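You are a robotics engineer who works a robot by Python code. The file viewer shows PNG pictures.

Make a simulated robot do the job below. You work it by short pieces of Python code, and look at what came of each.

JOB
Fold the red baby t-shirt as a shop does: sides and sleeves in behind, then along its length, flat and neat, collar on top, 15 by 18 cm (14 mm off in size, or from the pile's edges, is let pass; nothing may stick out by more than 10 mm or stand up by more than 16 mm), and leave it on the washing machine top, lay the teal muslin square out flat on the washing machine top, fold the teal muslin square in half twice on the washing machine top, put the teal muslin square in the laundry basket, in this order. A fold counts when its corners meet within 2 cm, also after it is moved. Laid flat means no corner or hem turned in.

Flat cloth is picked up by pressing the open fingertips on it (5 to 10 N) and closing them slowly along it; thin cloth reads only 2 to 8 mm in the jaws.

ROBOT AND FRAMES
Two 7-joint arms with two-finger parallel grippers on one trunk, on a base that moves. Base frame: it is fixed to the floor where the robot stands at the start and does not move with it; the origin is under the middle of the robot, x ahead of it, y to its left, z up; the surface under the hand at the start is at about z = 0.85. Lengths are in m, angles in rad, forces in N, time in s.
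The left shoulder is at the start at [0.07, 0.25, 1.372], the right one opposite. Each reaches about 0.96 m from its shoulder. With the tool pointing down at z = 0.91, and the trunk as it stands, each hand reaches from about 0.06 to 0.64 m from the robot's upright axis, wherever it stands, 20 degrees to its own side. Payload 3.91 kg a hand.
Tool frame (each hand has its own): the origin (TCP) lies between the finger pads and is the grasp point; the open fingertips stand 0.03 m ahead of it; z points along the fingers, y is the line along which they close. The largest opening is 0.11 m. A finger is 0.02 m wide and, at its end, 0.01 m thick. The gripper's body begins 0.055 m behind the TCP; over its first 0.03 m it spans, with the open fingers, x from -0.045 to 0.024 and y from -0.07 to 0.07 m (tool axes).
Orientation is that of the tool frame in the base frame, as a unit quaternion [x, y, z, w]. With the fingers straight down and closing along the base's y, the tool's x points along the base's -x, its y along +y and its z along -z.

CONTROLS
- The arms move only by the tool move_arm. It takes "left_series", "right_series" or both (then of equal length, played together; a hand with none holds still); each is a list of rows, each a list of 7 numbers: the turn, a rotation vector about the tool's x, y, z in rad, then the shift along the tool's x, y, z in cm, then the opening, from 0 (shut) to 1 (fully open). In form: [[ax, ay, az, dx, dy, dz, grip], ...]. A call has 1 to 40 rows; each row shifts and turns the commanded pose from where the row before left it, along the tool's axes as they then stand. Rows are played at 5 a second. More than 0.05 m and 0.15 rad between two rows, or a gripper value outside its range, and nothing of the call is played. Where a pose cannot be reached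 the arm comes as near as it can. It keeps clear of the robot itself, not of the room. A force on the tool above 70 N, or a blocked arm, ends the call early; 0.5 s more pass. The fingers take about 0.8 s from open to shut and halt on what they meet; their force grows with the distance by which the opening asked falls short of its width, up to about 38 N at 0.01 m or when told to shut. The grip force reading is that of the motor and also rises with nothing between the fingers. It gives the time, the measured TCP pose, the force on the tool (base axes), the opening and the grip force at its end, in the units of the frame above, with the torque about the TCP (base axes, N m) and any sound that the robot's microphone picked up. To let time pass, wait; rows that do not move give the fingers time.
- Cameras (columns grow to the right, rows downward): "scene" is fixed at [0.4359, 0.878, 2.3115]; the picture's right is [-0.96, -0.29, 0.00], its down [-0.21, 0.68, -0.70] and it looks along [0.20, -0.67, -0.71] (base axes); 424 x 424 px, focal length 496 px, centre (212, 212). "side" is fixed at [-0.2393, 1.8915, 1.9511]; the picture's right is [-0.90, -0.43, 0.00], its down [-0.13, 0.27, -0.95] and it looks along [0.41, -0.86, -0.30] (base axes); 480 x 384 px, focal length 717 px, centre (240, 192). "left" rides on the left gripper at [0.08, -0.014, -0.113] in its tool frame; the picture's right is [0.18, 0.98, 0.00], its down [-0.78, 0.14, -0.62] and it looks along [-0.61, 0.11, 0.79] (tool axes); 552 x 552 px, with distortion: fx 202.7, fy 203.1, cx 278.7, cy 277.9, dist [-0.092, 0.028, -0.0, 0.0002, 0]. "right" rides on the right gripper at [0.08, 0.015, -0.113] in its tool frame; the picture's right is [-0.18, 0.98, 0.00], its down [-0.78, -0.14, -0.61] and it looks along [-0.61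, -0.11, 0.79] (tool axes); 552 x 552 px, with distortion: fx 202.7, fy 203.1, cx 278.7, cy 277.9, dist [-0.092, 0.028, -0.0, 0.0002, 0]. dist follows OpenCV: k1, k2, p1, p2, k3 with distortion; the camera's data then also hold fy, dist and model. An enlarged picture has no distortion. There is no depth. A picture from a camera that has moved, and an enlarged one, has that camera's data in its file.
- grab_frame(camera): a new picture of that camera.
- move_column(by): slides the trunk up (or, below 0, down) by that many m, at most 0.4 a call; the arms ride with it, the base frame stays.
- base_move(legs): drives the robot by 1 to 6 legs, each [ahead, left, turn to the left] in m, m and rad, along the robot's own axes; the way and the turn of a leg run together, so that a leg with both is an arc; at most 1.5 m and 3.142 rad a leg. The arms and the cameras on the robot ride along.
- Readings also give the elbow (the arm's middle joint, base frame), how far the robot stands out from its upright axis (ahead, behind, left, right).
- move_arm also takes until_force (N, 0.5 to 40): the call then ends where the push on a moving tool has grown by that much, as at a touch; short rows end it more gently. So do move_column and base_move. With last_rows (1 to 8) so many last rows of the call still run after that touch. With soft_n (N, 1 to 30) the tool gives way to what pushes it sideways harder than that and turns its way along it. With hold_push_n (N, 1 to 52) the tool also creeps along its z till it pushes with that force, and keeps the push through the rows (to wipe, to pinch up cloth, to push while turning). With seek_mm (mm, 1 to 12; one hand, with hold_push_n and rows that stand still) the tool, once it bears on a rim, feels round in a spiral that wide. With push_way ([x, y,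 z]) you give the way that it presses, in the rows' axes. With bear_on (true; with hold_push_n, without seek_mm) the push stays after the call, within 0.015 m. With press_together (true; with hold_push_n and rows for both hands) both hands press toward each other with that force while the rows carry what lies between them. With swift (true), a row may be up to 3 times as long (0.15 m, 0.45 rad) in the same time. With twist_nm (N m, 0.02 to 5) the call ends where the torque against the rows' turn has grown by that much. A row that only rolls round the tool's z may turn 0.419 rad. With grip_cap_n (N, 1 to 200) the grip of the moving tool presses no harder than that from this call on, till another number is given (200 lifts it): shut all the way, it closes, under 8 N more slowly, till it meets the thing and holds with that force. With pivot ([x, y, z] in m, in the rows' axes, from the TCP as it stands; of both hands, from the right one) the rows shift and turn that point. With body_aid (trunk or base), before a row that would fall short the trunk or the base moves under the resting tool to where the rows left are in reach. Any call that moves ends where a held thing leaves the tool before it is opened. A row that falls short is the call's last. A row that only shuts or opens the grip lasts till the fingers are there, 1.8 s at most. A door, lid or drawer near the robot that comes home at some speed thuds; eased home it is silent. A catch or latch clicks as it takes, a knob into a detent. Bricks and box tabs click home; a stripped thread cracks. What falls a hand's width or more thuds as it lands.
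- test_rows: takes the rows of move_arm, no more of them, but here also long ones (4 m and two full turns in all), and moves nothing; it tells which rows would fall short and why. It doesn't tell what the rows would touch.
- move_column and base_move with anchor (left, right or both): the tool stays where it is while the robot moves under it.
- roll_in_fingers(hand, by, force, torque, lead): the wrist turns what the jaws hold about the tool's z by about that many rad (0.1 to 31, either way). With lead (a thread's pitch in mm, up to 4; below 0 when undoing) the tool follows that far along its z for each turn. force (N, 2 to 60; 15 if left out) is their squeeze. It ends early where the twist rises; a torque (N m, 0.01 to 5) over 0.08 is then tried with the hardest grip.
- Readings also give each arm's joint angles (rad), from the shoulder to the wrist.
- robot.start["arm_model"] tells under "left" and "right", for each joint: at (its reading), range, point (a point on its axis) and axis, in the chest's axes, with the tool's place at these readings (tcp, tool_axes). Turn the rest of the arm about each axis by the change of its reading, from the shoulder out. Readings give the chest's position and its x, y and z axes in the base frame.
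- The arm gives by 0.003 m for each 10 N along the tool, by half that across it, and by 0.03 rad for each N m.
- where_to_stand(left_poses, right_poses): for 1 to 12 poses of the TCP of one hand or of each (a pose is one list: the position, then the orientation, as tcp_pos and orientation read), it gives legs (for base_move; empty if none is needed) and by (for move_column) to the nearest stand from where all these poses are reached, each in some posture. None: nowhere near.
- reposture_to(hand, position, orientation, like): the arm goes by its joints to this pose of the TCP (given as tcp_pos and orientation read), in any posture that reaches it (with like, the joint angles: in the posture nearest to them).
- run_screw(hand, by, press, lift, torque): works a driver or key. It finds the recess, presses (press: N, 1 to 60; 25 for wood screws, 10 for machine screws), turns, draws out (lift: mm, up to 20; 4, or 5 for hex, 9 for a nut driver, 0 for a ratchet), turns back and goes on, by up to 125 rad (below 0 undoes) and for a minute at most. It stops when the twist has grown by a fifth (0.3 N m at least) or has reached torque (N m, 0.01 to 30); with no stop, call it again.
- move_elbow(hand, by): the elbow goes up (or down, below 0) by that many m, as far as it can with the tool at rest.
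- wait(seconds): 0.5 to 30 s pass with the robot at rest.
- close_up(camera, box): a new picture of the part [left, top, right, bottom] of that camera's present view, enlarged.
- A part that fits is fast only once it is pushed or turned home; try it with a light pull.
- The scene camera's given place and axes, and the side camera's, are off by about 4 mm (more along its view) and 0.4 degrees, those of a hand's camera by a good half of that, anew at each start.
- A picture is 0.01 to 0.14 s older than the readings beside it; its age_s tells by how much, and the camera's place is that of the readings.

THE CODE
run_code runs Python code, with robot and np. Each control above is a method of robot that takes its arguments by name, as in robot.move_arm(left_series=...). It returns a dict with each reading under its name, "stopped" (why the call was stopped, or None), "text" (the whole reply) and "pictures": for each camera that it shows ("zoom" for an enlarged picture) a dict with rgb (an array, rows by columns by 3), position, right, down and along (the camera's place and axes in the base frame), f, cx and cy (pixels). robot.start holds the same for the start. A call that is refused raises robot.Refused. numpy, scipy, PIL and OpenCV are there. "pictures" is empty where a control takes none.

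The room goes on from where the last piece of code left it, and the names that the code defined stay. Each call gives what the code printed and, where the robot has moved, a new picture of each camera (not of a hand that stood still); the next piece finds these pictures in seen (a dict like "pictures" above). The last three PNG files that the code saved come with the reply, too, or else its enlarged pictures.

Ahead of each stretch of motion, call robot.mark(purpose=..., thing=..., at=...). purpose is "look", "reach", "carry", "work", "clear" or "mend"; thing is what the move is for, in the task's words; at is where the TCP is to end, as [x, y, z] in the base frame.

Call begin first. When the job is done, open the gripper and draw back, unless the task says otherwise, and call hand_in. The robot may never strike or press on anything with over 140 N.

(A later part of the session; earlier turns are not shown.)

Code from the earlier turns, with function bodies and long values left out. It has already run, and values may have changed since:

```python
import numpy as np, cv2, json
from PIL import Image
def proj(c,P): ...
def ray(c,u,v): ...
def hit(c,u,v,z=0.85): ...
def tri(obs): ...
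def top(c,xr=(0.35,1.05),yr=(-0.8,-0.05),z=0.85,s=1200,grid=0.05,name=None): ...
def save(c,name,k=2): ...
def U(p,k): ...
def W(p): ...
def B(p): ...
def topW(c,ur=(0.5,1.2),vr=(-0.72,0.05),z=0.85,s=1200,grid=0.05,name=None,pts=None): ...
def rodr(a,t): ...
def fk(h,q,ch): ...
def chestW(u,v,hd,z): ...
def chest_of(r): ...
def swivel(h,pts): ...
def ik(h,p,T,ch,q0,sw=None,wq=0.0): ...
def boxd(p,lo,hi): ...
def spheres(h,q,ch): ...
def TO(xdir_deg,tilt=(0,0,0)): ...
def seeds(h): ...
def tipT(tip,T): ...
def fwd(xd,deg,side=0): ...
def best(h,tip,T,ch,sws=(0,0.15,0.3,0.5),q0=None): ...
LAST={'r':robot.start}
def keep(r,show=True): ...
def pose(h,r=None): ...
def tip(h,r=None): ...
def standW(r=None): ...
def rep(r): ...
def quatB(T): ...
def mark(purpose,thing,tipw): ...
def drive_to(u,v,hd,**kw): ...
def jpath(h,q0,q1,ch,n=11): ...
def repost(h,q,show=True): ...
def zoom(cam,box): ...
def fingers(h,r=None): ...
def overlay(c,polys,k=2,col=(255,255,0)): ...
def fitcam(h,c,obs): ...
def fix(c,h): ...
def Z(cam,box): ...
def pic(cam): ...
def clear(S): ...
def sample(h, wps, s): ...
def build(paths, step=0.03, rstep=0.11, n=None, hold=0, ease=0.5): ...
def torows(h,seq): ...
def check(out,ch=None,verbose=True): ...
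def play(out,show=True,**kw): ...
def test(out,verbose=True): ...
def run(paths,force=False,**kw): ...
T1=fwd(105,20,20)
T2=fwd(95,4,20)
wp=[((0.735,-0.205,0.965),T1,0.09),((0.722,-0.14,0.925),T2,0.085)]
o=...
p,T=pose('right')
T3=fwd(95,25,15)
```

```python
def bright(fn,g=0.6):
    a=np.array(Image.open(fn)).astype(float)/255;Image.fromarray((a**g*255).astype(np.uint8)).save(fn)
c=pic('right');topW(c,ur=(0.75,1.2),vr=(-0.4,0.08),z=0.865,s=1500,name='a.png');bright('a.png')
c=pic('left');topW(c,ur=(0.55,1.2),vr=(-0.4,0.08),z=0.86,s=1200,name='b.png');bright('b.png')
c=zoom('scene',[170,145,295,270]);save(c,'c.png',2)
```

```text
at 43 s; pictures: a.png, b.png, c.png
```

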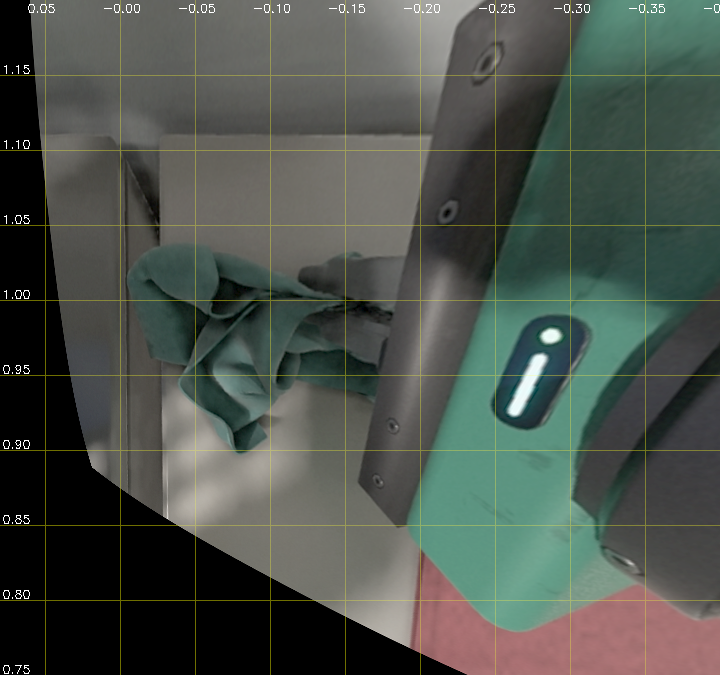

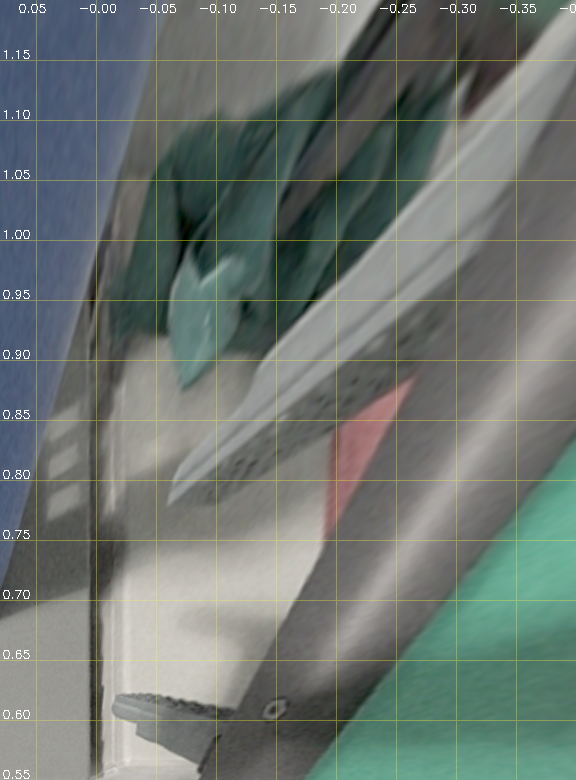

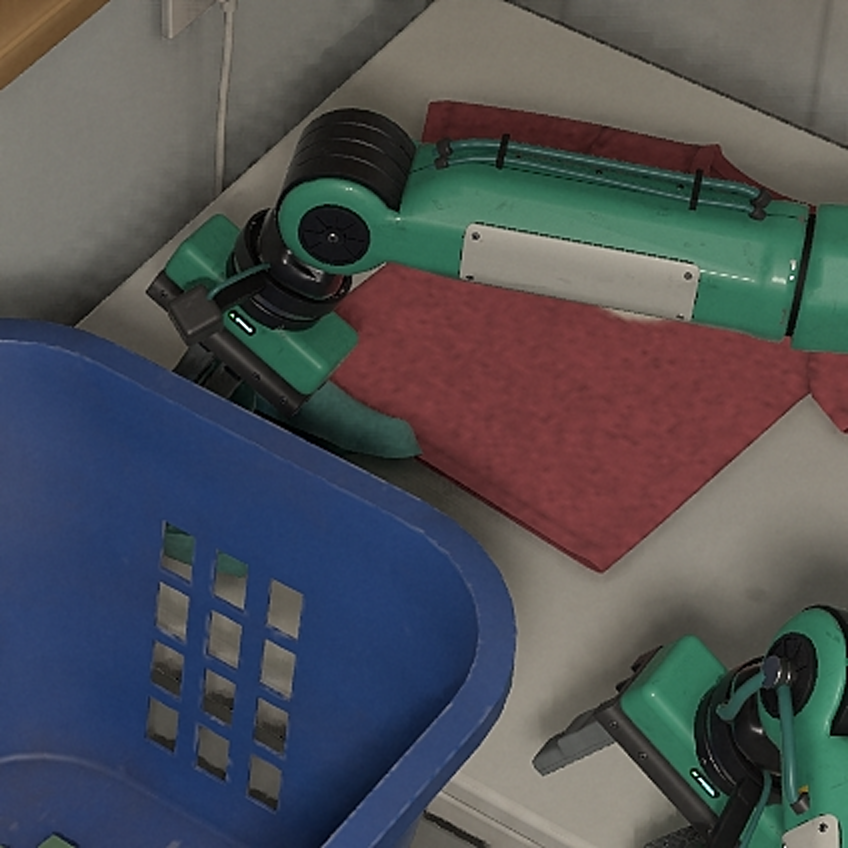

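```python
T4=fwd(95,35,12)
r=run({'right':[((1.055,-0.122,0.888),T4,0)]},step=0.02)
if r:
    mark('clear','teal muslin square',(1.0,-0.15,0.98))
    r=run({'right':[((1.052,-0.123,0.895),T4,0.055),((1.02,-0.135,0.965),fwd(95,30,10),0.06),((0.90,-0.27,1.0),fwd(92,22,0),0.05)]},step=0.03)
    c=pic('right');topW(c,ur=(0.6,1.2),vr=(-0.5,0.08),z=0.853,s=1500,name='a.png');bright('a.png')
```

```text
chk right 4 err 0.0000 marg [1.86 0.2  2.2  0.62 2.72 0.93 1.07] end sw 0.15 {'top': 0.06, 'back': 0.058}
t 44.1 stopped None stand [ 0.2248 -0.1598  0.0266  1.3758]
  left tip [0.6071 0.0167 0.9538] z [ 0.57  0.   -0.82] x [-0.01  1.   -0.  ] F [-0.2 -0.2  0.3] gap 0.0629 gf 0.0
     q [-0.07  0.6  -0.76  2.4  -0.11 -1.52 -0.66] elb [0.27  0.306 1.038] sw 0.58 {'basket': 0.054}
  right tip [ 1.0549 -0.1218  0.888 ] z [ 0.57  0.2  -0.8 ] x [-0.14  0.98  0.15] F [ 0.1 -0.9  0.1] gap 0.0049 gf 37.9
     q [ 0.79 -0.2  -0.36  0.68  0.05 -0.84  1.92] elb [ 0.59  -0.312  1.116] sw 0.13 {'top': 0.063, 'back': 0.06}
 chk right 13 err 0.0000 marg [1.66 0.2  2.2  0.62 2.8  0.27 1.07] end sw 0.18 {'top': 0.061, 'back': 0.058}
t 47.6 stopped None stand [ 0.2248 -0.1598  0.0266  1.3758]
  left tip [0.6074 0.0166 0.9537] z [ 0.57  0.   -0.82] x [-0.01  1.   -0.  ] F [0.  0.5 0.4] gap 0.0629 gf 0.0
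     q [-0.07  0.6  -0.76  2.4  -0.1  -1.52 -0.66] elb [0.272 0.305 1.038] sw 0.59 {'basket': 0.054}
  right tip [ 0.8988 -0.2701  1.    ] z [ 0.38  0.   -0.93] x [-0.03  1.   -0.01] F [ 0.4 -0.2 -0.1] gap 0.0493 gf 0.0
     q [ 0.51  0.02 -0.34  1.63  0.05 -1.74  1.91] elb [ 0.511 -0.404  1.035] sw 0.19 {}
at 48 s; pictures: scene, right, side, a.png
```

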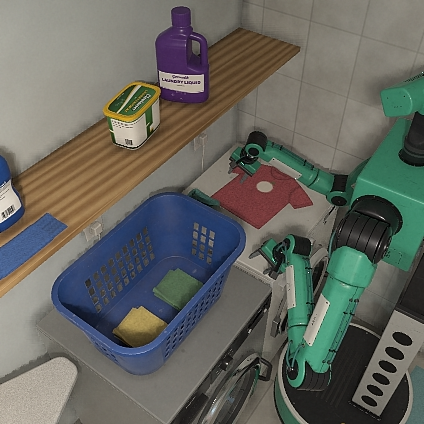

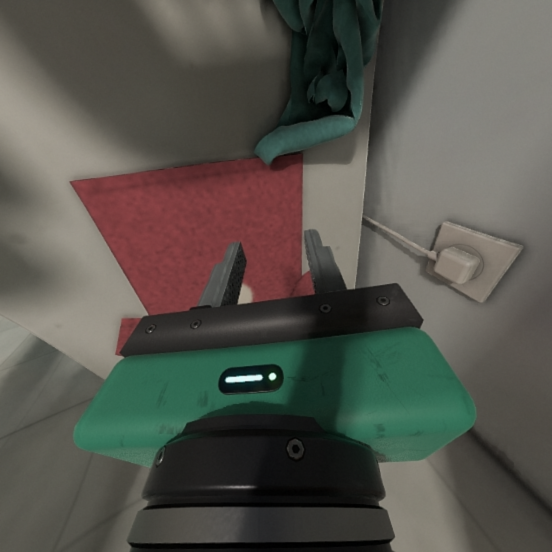

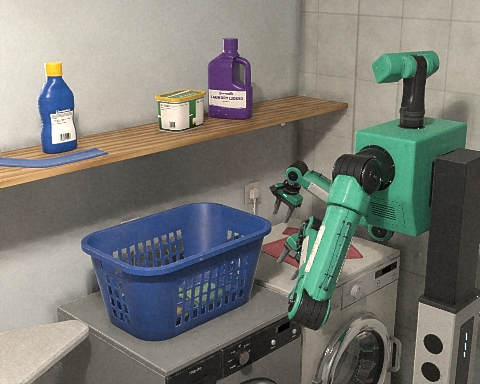

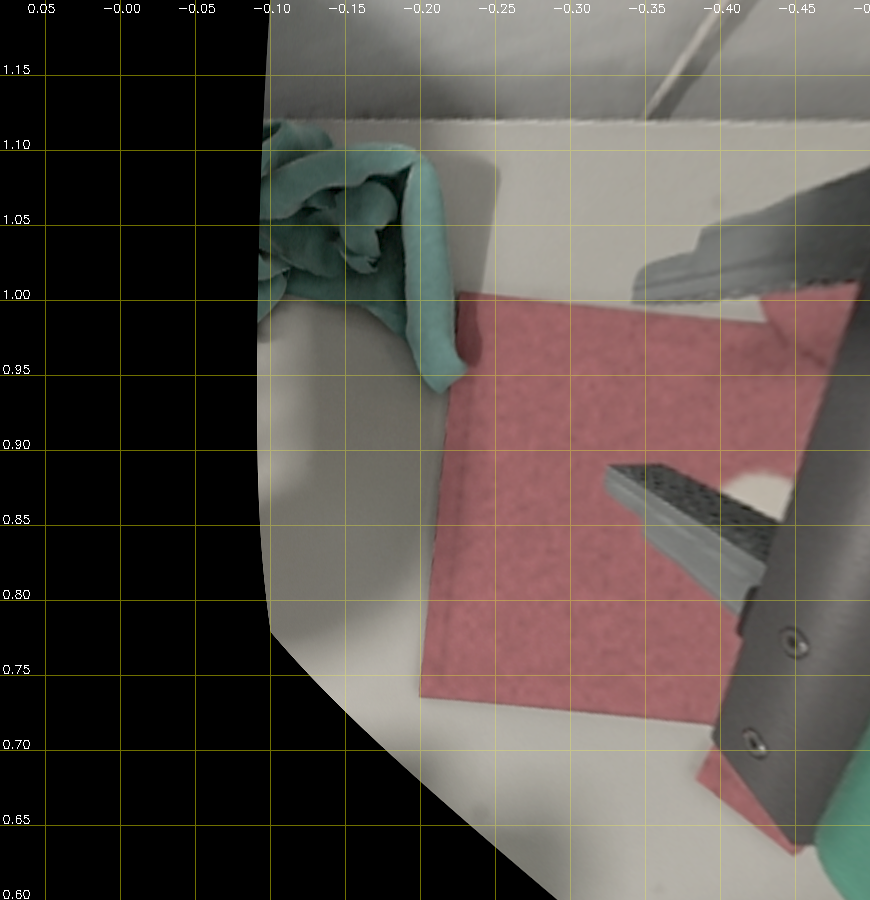

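```python
mark('reach','red baby t-shirt',(0.761,-0.525,0.853))
TP=fwd(84,0)
r=run({'right':[((0.81,-0.46,0.95),fwd(86,12),0.042),((0.761,-0.523,0.90),TP,0.038)],
       'left':[((0.70,-0.15,0.94),fwd(86,15),0.045),((0.793,-0.2175,0.90),TP,0.038)]})
```

```text
chk right 14 err 0.0000 marg [1.37 0.44 2.25 0.72 2.53 0.09 1.11] end sw 0.36 {'wall': 0.017}
 chk left 14 err 0.0000 marg [1.12 0.24 1.73 0.14 2.59 0.13 2.06] end sw 0.29 {'basket': 0.054}
t 52.0 stopped None stand [ 0.2248 -0.1598  0.0266  1.3759]
  left tip [ 0.7935 -0.2175  0.8996] z [ 0.  0. -1.] x [0.1  0.99 0.01] F [-0.   0.1  0. ] gap 0.038 gf 0.1
     q [ 0.58 -0.15 -0.73  1.28  0.28 -1.8  -0.94] elb [0.515 0.024 1.055] sw 0.30 {'basket': 0.06}
  right tip [ 0.7621 -0.5239  0.9015] z [ 0. -0. -1.] x [ 0.1   0.99 -0.  ] F [-0.3  0.3  0. ] gap 0.0374 gf 0.1
     q [ 0.22  0.34  0.02  1.72  0.34 -1.92  1.74] elb [ 0.405 -0.538  1.012] sw 0.37 {'wall': 0.011}
at 52 s; pictures: scene, right, left, side
```

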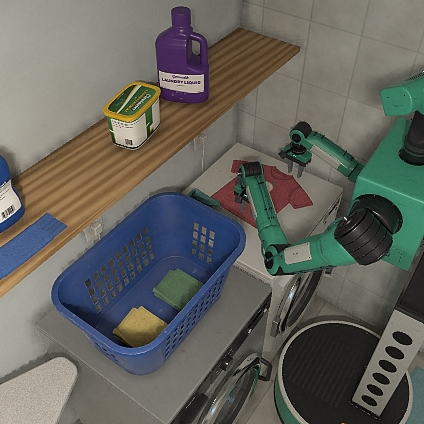

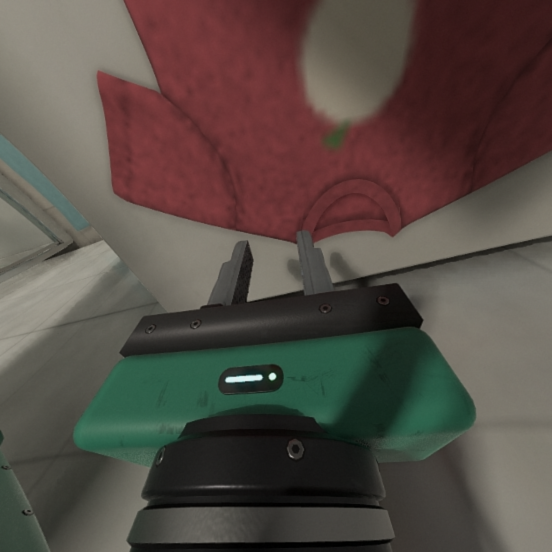

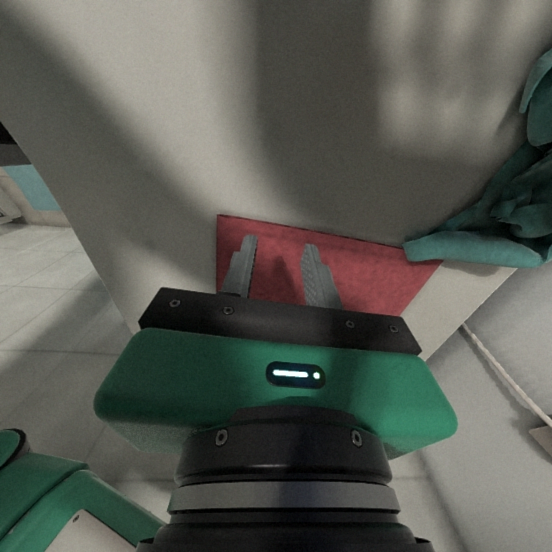

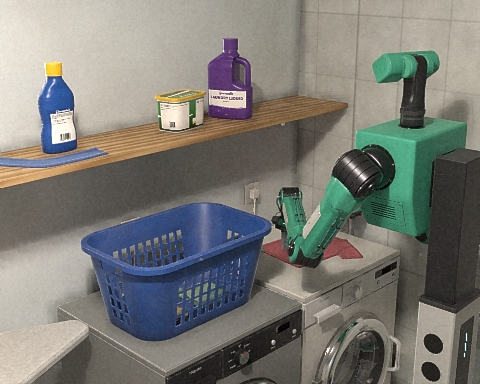

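```python
print(LAST['r']['stands out'])
def foot(h,tp=None,T=None,g=None):
    r=LAST['r'];tp=tip(h) if tp is None else np.array(tp);T=pose(h)[1] if T is None else T;g=(r[h+'_finger_gap'] if g is None else g)/2
    return [[tp+T@np.array([x,s*y,0.0]) for x,y in ((0.01,g),(-0.01,g),(-0.01,g+0.01),(0.01,g+0.01))] for s in (-1,1)]
def tv(c,ur,vr,z=0.854,s=3000,polys=(),name='a.png',g=0.7,grid=0.02):
    topW(c,ur,vr,z,s,grid,name);bright(name,g);im=np.array(Image.open(name))
    for P in polys:
        P=np.array(P);uv=np.stack([(vr[1]-P[:,1])*s,(ur[1]-P[:,0])*s],1)
        cv2.polylines(im,[np.round(uv).astype(np.int32)],True,(0,255,255),1,cv2.LINE_AA)
    Image.fromarray(im).save(name);return im
cr=Z('right',[80,40,440,400]);cl=Z('left',[190,140,450,400])
tv(cr,(0.60,0.92),(-0.60,-0.36),polys=foot('right'),name='a.png');tv(cl,(0.70,1.02),(-0.30,-0.14),polys=foot('left'),name='b.png');
```

```text
[0.63, 0.29, 0.32, 0.45]
at 52 s; pictures: a.png, b.png
```

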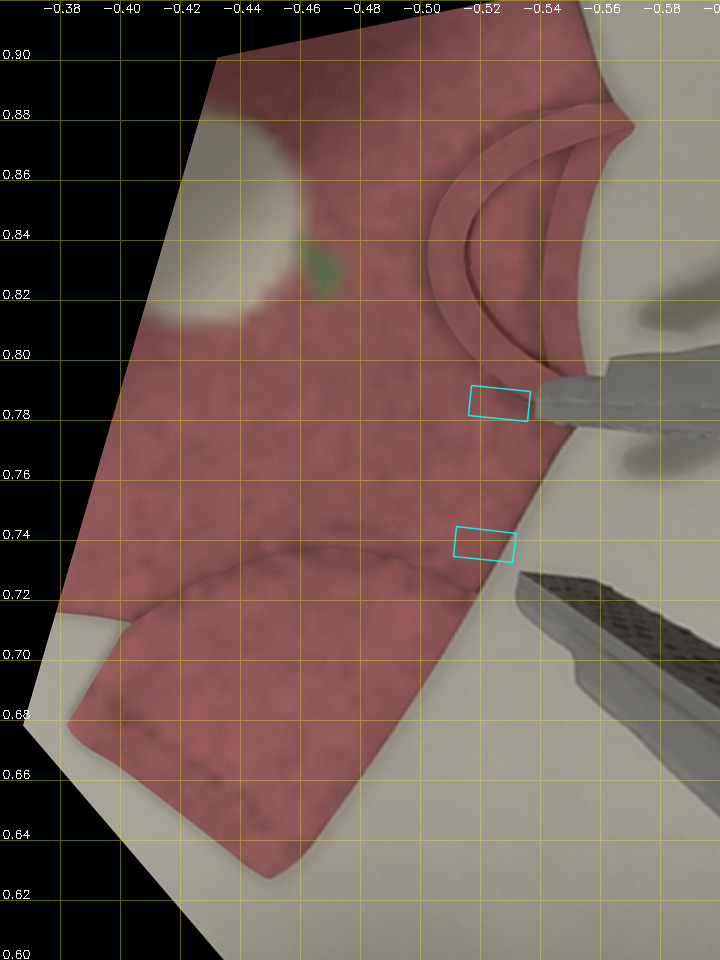

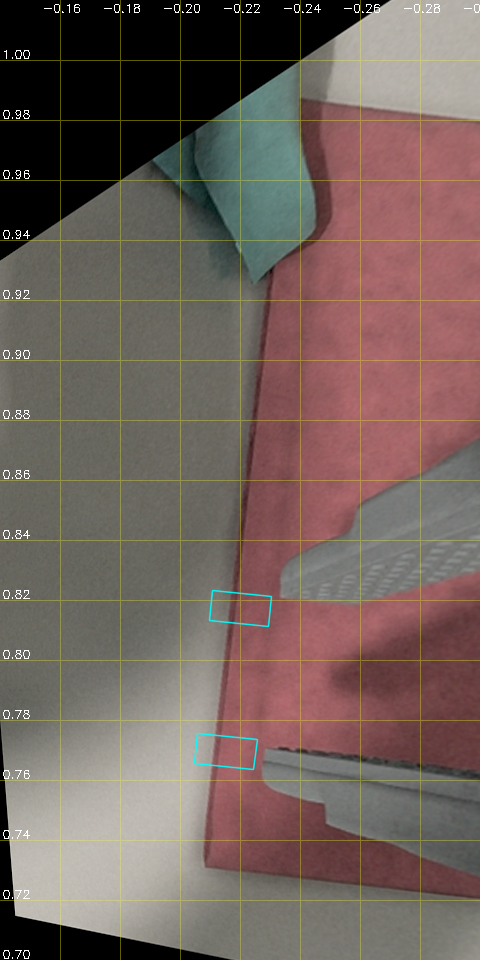

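```python
cl1,cr1=cl,cr
run({'right':[((0.760,-0.520,0.868),TP,0.038)],'left':[((0.787,-0.229,0.866),TP,0.038)]},step=0.015,force=True)
keep(robot.move_elbow(hand='right',by=-0.03))
cr=Z('right',[130,90,430,390]);cl=Z('left',[170,140,450,420])
tv(cr,(0.60,0.92),(-0.60,-0.36),polys=foot('right'),name='a.png');tv(cl,(0.70,1.02),(-0.30,-0.14),z=0.846,polys=foot('left'),name='b.png');
```

```text
chk right 3 err 0.0000 marg [1.35 0.73 2.55 0.83 2.52 0.11 1.27] end sw 0.37 {'wall': 0.013}
 chk left 3 err 0.0000 marg [1.72 0.23 1.82 1.15 2.59 0.24 2.06] end sw 0.29 {'basket': 0.062}
t 53.0 stopped None stand [ 0.2248 -0.1598  0.0266  1.3759]
  left tip [ 0.7864 -0.2293  0.8661] z [-0.  0. -1.] x [0.1  0.99 0.  ] F [0.  0.2 0.2] gap 0.038 gf 0.1
     q [ 0.56 -0.17 -0.75  1.2   0.26 -1.72 -0.93] elb [0.508 0.016 1.052] sw 0.29 {'basket': 0.071}
  right tip [ 0.7597 -0.5194  0.8674] z [ 0. -0. -1.] x [ 0.1   0.99 -0.  ] F [ 0.2  0.5 -0.1] gap 0.0374 gf 0.0
     q [ 0.19  0.32  0.    1.66  0.32 -1.84  1.73] elb [ 0.394 -0.531  1.007] sw 0.37 {'wall': 0.018}
t 54.1 stopped None stand [ 0.2248 -0.1598  0.0266  1.3757]
  left tip [ 0.7866 -0.2293  0.8665] z [-0.  0. -1.] x [0.1  0.99 0.  ] F [0.1 0.1 0. ] gap 0.038 gf 0.1
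     q [ 0.56 -0.17 -0.75  1.2   0.26 -1.72 -0.93] elb [0.508 0.016 1.052] sw 0.29 {'basket': 0.071}
  right tip [ 0.7598 -0.5201  0.8677] z [ 0. -0. -1.] x [ 0.11  0.99 -0.  ] F [-0.1  0.6  0.3] gap 0.0374 gf 0.1
     q [ 0.21  0.12  0.21  1.66  0.07 -1.89  1.51] elb [ 0.405 -0.456  0.992] sw 0.08 {'wall': 0.051}
at 54 s; pictures: scene, right, left, side, a.png, b.png
```

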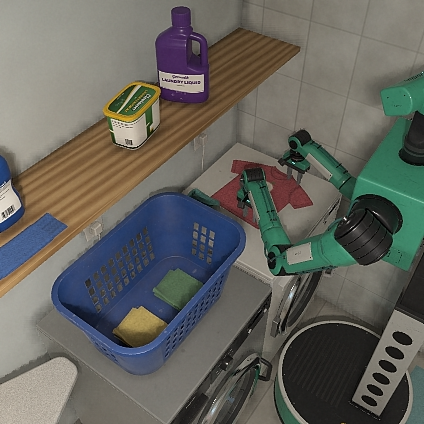

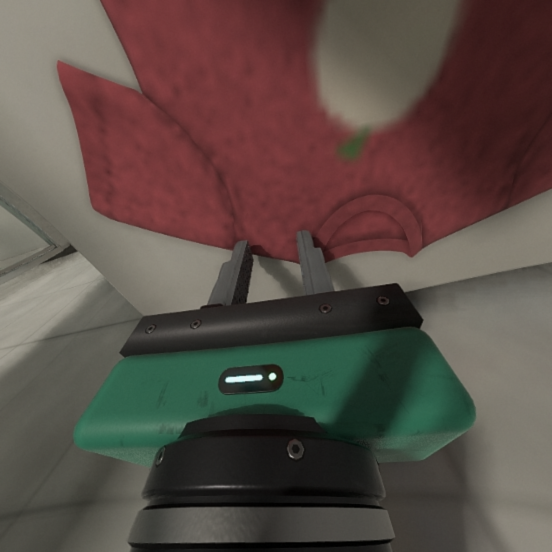

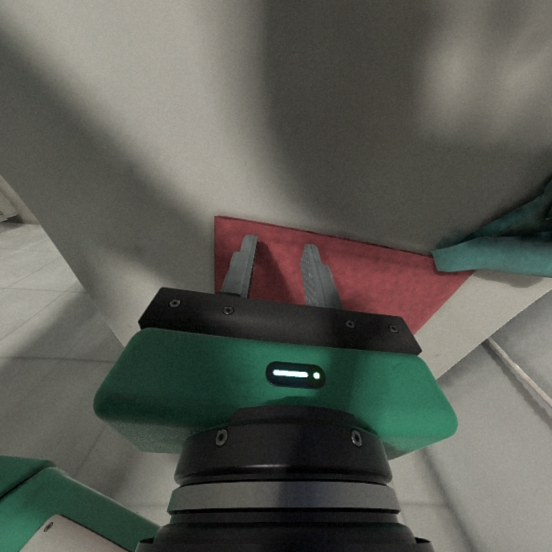

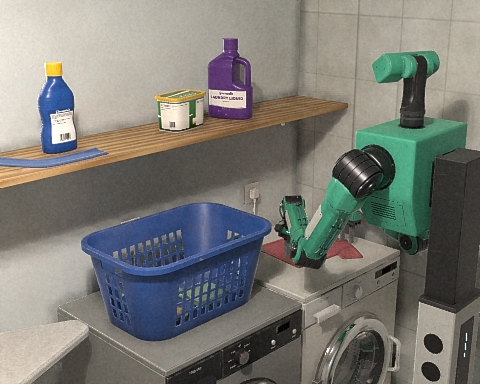

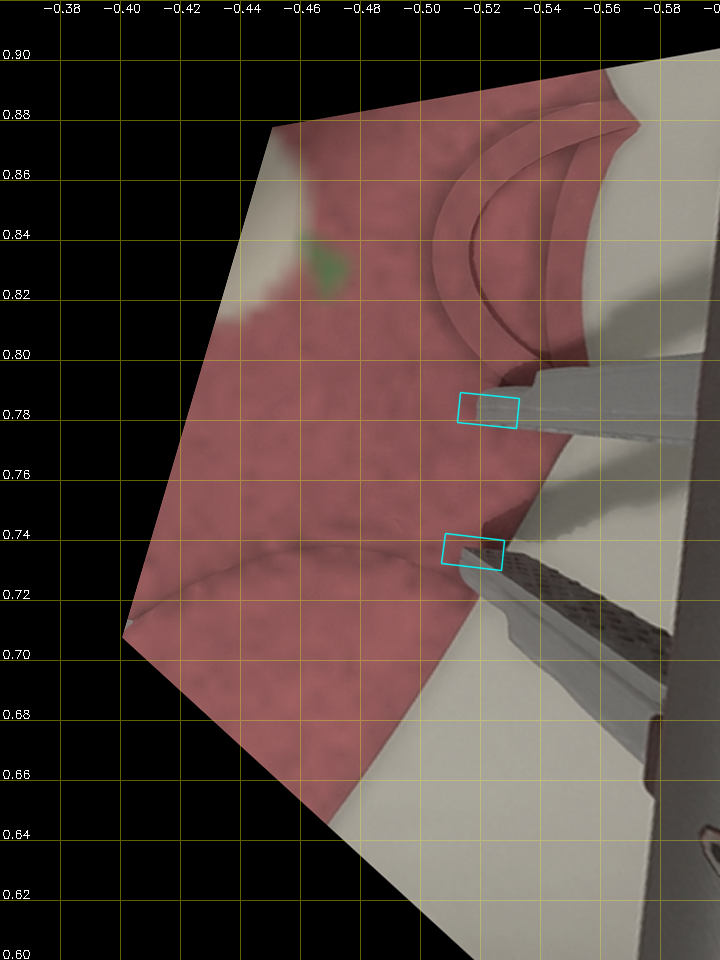

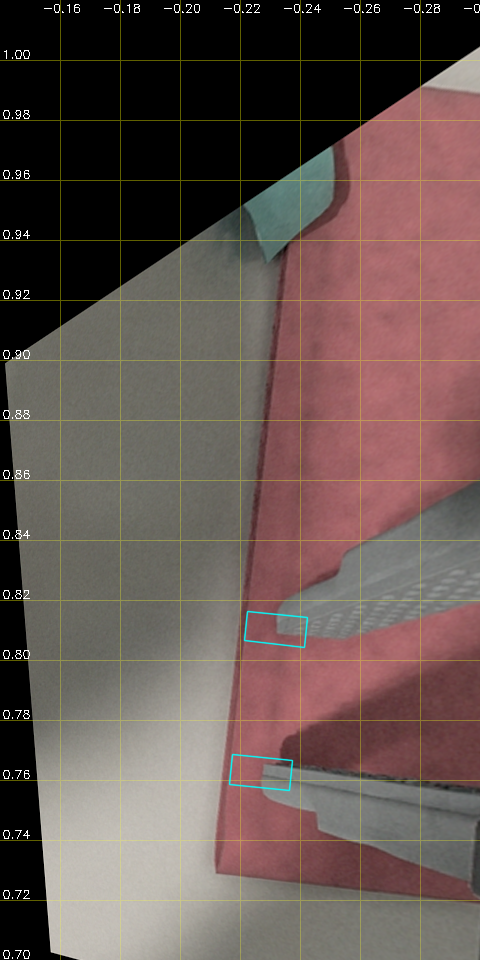

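```python
def still(h,gs,d=(0,0,0)):
    p,T=pose(h);n=len(gs);return [(p+np.array(d)*min(1,(i+1)/2),T,g) for i,g in enumerate(gs)]
play({'left':still('left',[0.038]*10,(0,-0.002,-0.006)),'right':still('right',[0.038]*10,(0,0,-0.002))},hold_push_n=7);print(LAST['r']['text'][:600])
```

```text
t 56.3 stopped None stand [ 0.2248 -0.1598  0.0266  1.3757]
  left tip [ 0.7868 -0.2312  0.8521] z [-0.  0. -1.] x [0.1  0.99 0.  ] F [-1.3  1.   8.2] gap 0.038 gf 0.5
     q [ 0.56 -0.18 -0.76  1.16  0.26 -1.68 -0.94] elb [0.508 0.014 1.052] sw 0.29 {'basket': 0.073, 'top': 0.075}
  right tip [ 0.7597 -0.5199  0.856 ] z [ 0. -0. -1.] x [ 0.1  1.  -0. ] F [ 0.3 -0.4  6.1] gap 0.0374 gf 0.0
     q [ 0.21  0.12  0.2   1.64  0.07 -1.85  1.5 ] elb [ 0.402 -0.456  0.992] sw 0.08 {'wall': 0.052, 'top': 0.078}
t: 56.3
left_tcp_pos: [0.6688, -0.4748, 0.8821]
left_orientation: [0.843, 0.538, -0.001, -0.002]
left_wrist_force: [-0.9, 1.4, 8.2]
left_mean force: [-0.01, 0.28, 5.52]
left_moment: [0.02, 0.05, 0.0]
left_finger_gap: 0.038
left_grip_force: 0.5
left_joint angles: [0.559, -0.178, -0.756, 1.157, 0.26, -1.682, -0.937]
left_elbow: [0.4849, -0.1522, 1.0522]
right_tcp_pos: [0.549, -0.7388, 0.886]
right_orientation: [0.842, 0.54, -0.001, 0.002]
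right_wrist_force: [0.1, -0.5, 6.1]
right_mean force: [-0.65, 0.12, 4.83]
right_moment: [-0.13, -0.15, -0.02]
right_finger_gap: 0.0374
right_grip_force: 0.0
ri
at 56 s; pictures: scene, right, left, side
```

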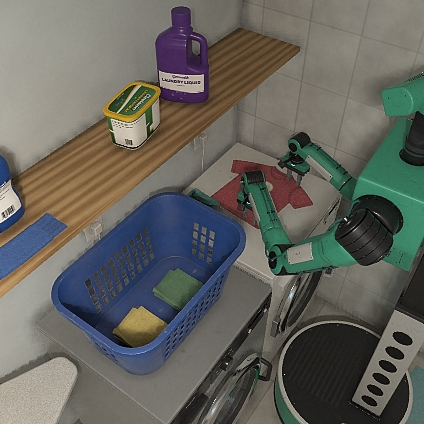

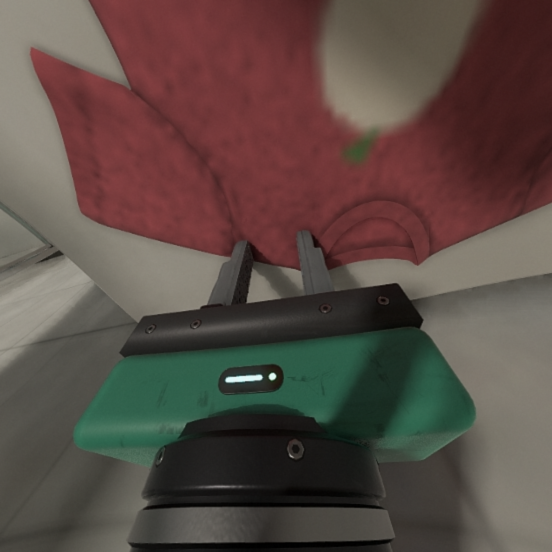

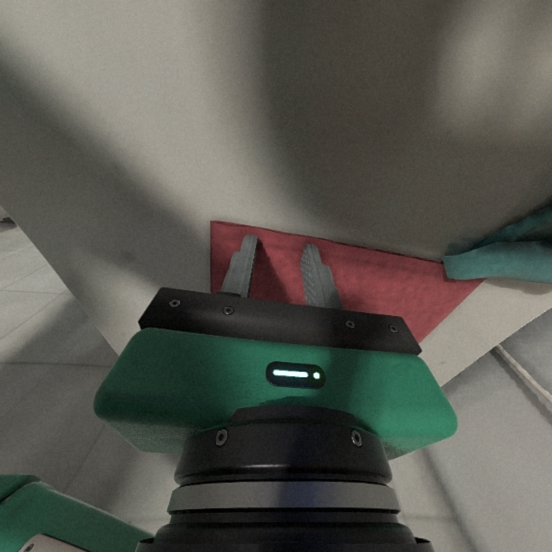

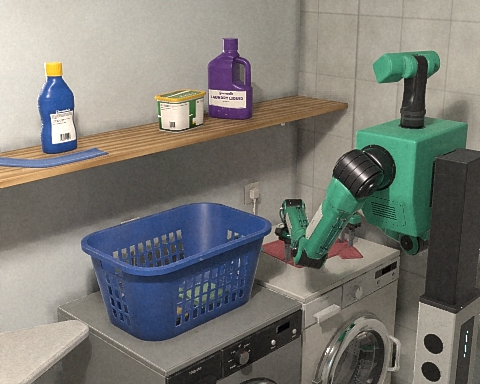

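```python
gs=[0.033,0.028,0.023,0.018,0.013,0.007,0,0,0]
play({'left':still('left',gs),'right':still('right',gs)},hold_push_n=7)
cr=Z('right',[190,160,370,340]);cl=Z('left',[190,160,370,340])
Image.fromarray(np.hstack([cl['rgb'],cr['rgb']])).save('a.png');bright('a.png',0.7)
c=zoom('scene',[200,145,325,270]);save(c,'b.png',2)
```

```text
t 73.4 stopped None stand [ 0.2248 -0.1598  0.0266  1.3757]
  left tip [ 0.7867 -0.2312  0.8522] z [ 0. -0. -1.] x [ 0.1   0.99 -0.  ] F [ 0.2 -1.   8.3] gap 0.0032 gf 36.5
     q [ 0.56 -0.18 -0.76  1.16  0.26 -1.68 -0.94] elb [0.507 0.015 1.051] sw 0.29 {'basket': 0.073, 'top': 0.075}
  right tip [ 0.7598 -0.5198  0.856 ] z [ 0. -0. -1.] x [ 0.1   0.99 -0.  ] F [-0.   1.6  6. ] gap 0.0041 gf 8.7
     q [ 0.21  0.11  0.21  1.64  0.07 -1.85  1.5 ] elb [ 0.402 -0.454  0.991] sw 0.08 {'wall': 0.051, 'top': 0.078}
at 74 s; pictures: scene, right, left, side, a.png, b.png
```

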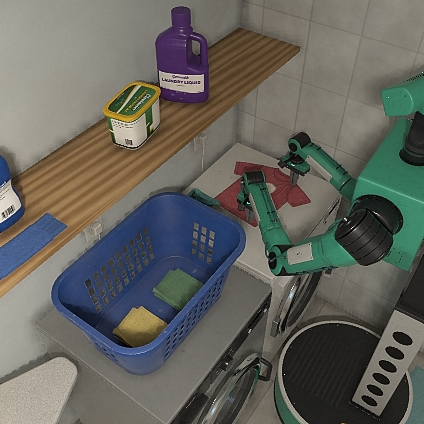

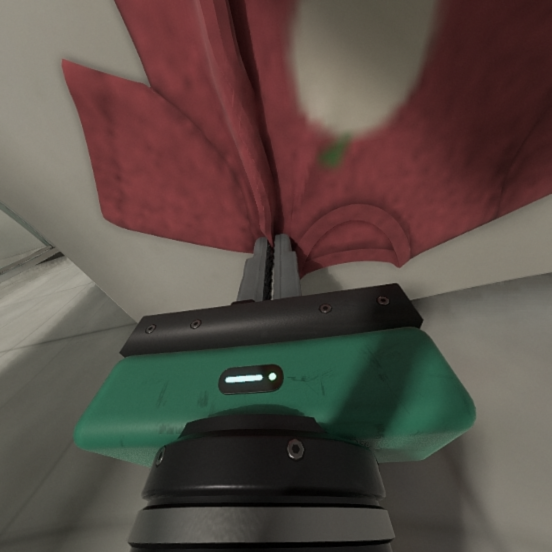

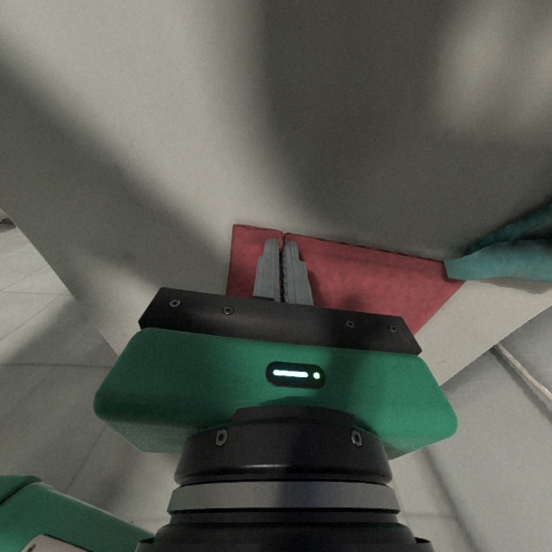

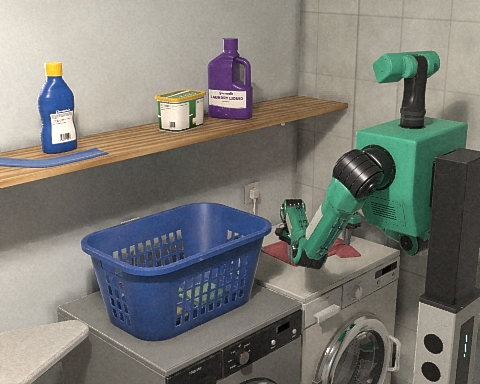

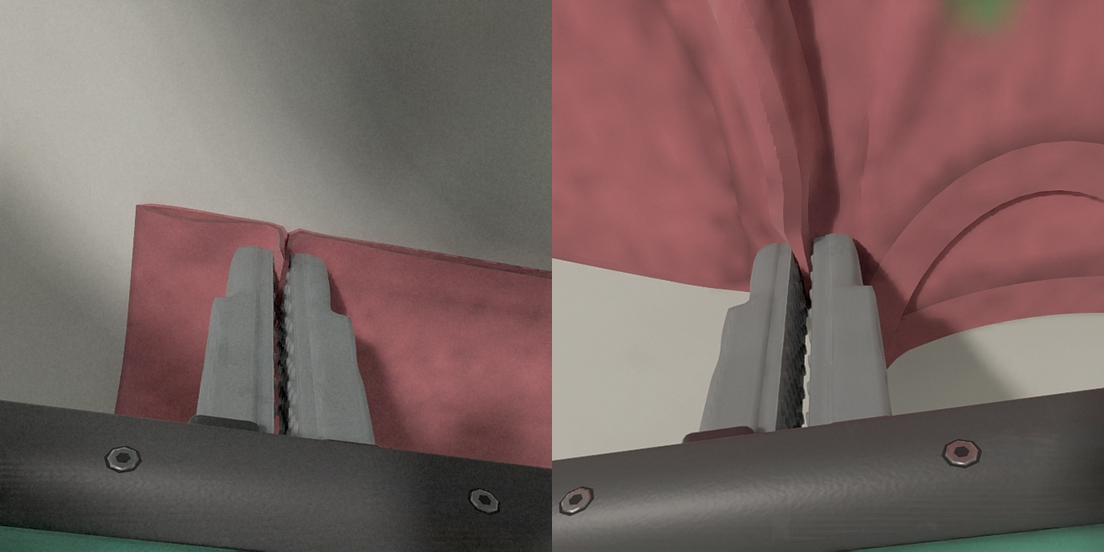

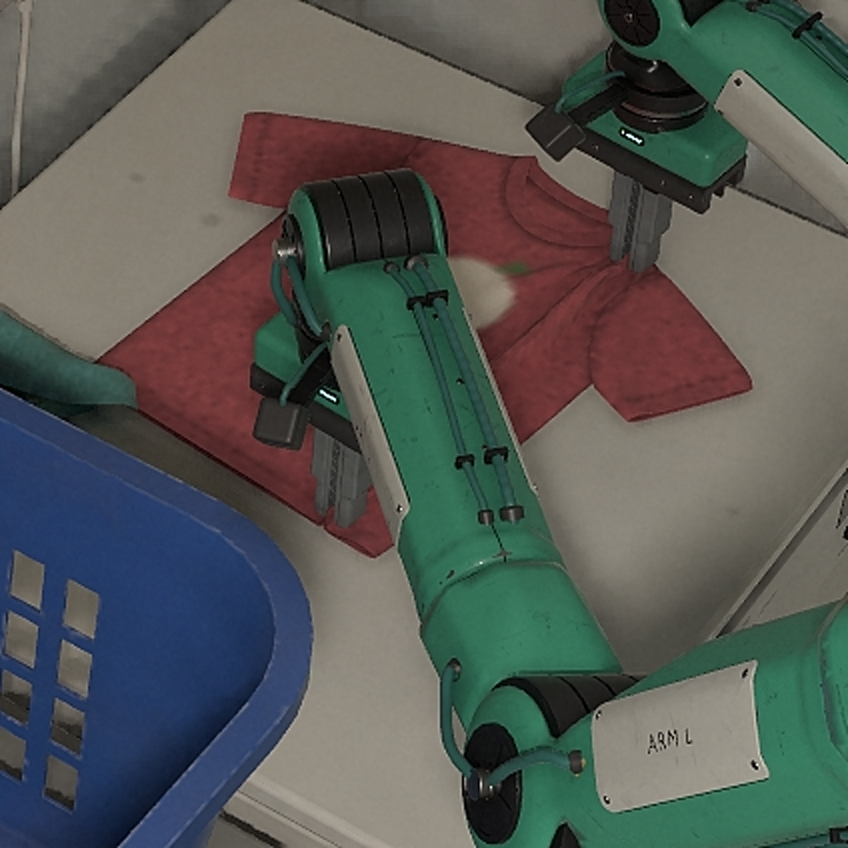

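```python
mark('work','red baby t-shirt',(0.65,-0.495,1.145))
play({'left':still('left',[0,0],(0,0,0.006)),'right':still('right',[0,0],(0,0,0.006))})
if LAST['r']['right_grip_force']>25 and LAST['r']['left_grip_force']>25:
    keep(robot.move_column(by=0.125))
```

```text
t 74.4 stopped None stand [ 0.2248 -0.1598  0.0266  1.3755]
  left tip [ 0.7865 -0.2306  0.8549] z [ 0.  0. -1.] x [0.1  0.99 0.  ] F [-0.1  0.3  0.6] gap 0.0032 gf 36.8
     q [ 0.56 -0.17 -0.76  1.18  0.26 -1.69 -0.94] elb [0.506 0.016 1.051] sw 0.29 {'basket': 0.072, 'top': 0.076}
  right tip [ 0.7593 -0.5195  0.8585] z [-0. -0. -1.] x [ 0.1   0.99 -0.  ] F [0.2 1.  0. ] gap 0.0041 gf 7.9
     q [ 0.2   0.11  0.21  1.65  0.07 -1.87  1.5 ] elb [ 0.402 -0.454  0.991] sw 0.08 {'wall': 0.051, 'top': 0.08}
at 74 s; pictures: scene, side
```

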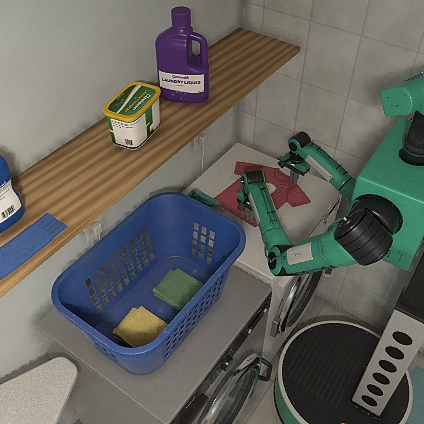

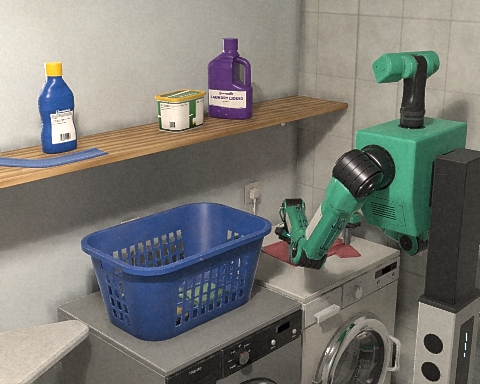

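```python
keep(robot.move_column(by=0.125))
c=zoom('side',[250,170,410,298]);save(c,'a.png',2)
```

```text
t 76.5 stopped None stand [ 0.2248 -0.1598  0.0266  1.5014]
  left tip [ 0.7866 -0.2312  0.9788] z [ 0.  0. -1.] x [0.1  0.99 0.  ] F [-0.4 -0.1  0. ] gap 0.0032 gf 37.1
     q [ 0.55 -0.17 -0.76  1.17  0.26 -1.69 -0.94] elb [0.506 0.015 1.176] sw 0.29 {'basket': 0.072}
  right tip [ 0.7602 -0.5199  0.9823] z [-0. -0. -1.] x [ 0.1   0.99 -0.  ] F [ 0.4  0.6 -0.2] gap 0.0041 gf 8.3
     q [ 0.21  0.11  0.21  1.64  0.07 -1.86  1.5 ] elb [ 0.402 -0.454  1.117] sw 0.08 {'wall': 0.052}
at 77 s; pictures: scene, right, left, side, a.png
```

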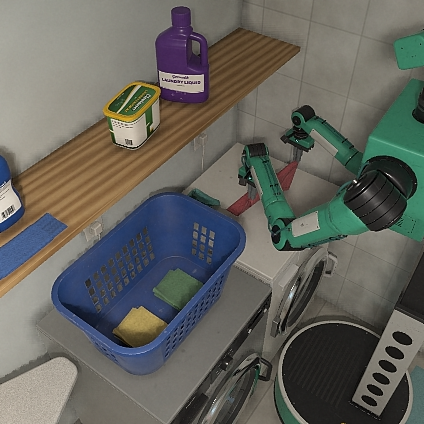

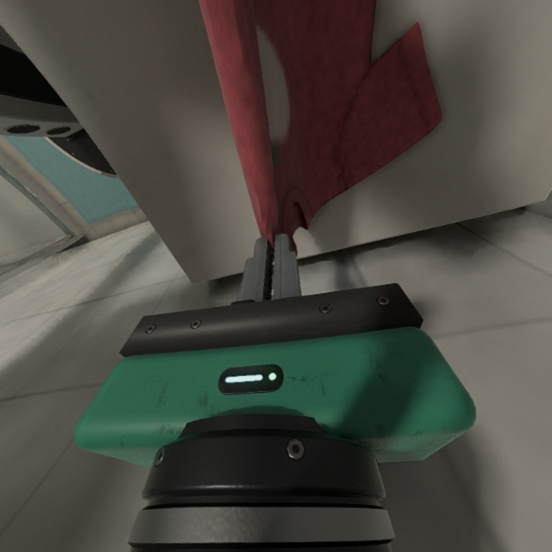

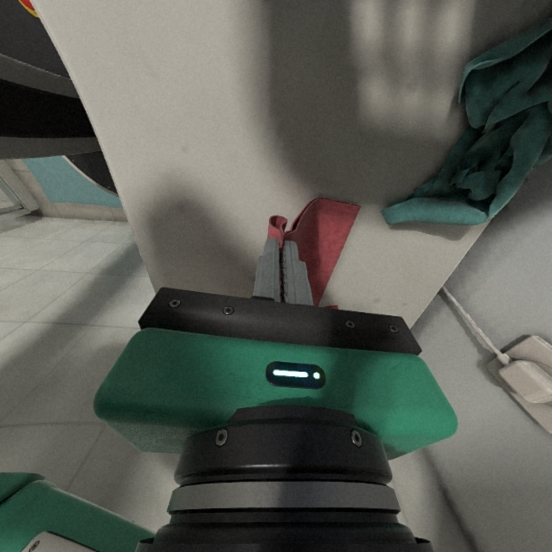

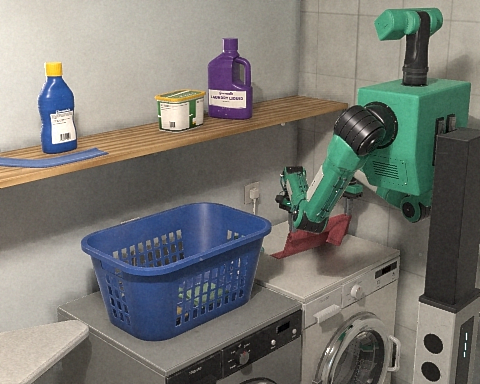

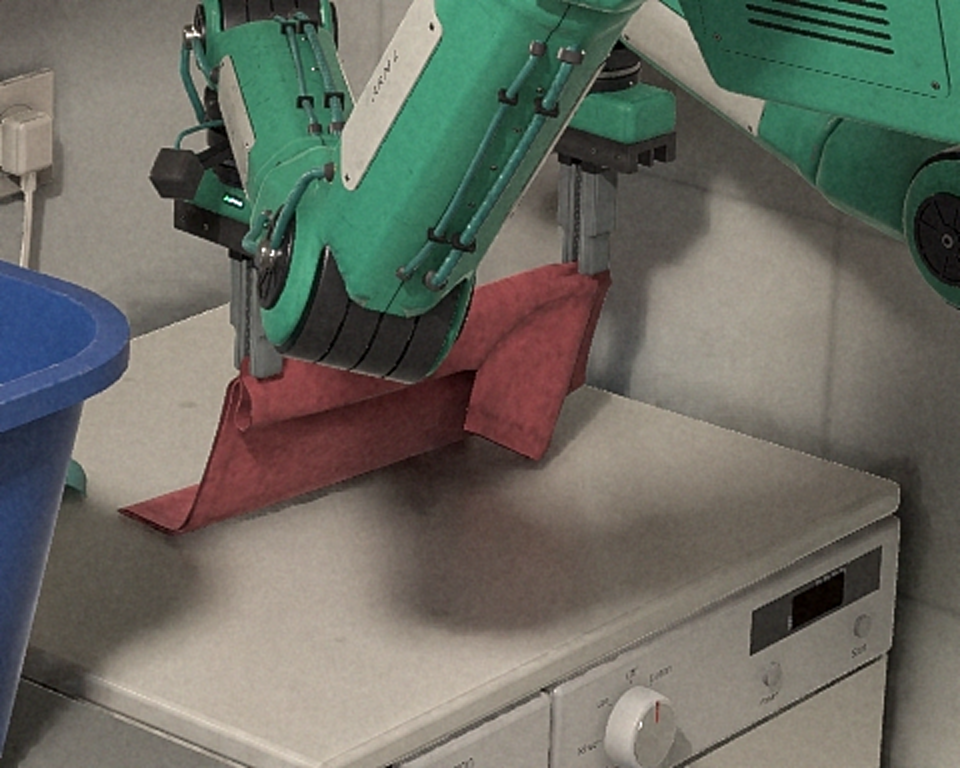

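```python
r=run({'left':[((0.745,-0.215,1.04),fwd(86,16),0),((0.655,-0.180,1.137),fwd(90,33),0)],
       'right':[((0.727,-0.5045,1.044),fwd(86,16),0),((0.660,-0.470,1.141),fwd(90,33),0)]},step=0.022)
c=zoom('side',[250,150,410,278]);save(c,'a.png',2)
```

```text
chk left 12 err 0.0000 marg [1.44 0.24 1.54 0.38 2.63 0.11 2.09] end sw 0.32 {}
 chk right 12 err 0.0000 marg [0.97 0.41 2.32 0.07 2.7  0.16 1.51] end sw 0.07 {'wall': 0.053}
t 80.5 stopped None stand [ 0.2248 -0.1598  0.0266  1.5008]
  left tip [ 0.6551 -0.1792  1.1383] z [ 0.54 -0.   -0.84] x [-0.  1. -0.] F [ 0.   0.2 -0.4] gap 0.0032 gf 36.6
     q [ 0.3   0.08 -1.03  2.14 -0.2  -1.9  -0.65] elb [0.412 0.108 1.122] sw 0.33 {}
  right tip [ 0.6591 -0.4697  1.1428] z [ 0.54  0.   -0.84] x [-0.  1. -0.] F [ 0.3 -0.6 -0.1] gap 0.0041 gf 7.9
     q [-0.18  0.    0.25  2.45  0.16 -1.71  1.44] elb [ 0.247 -0.417  1.104] sw 0.06 {}
at 81 s; pictures: scene, right, left, side, a.png
```

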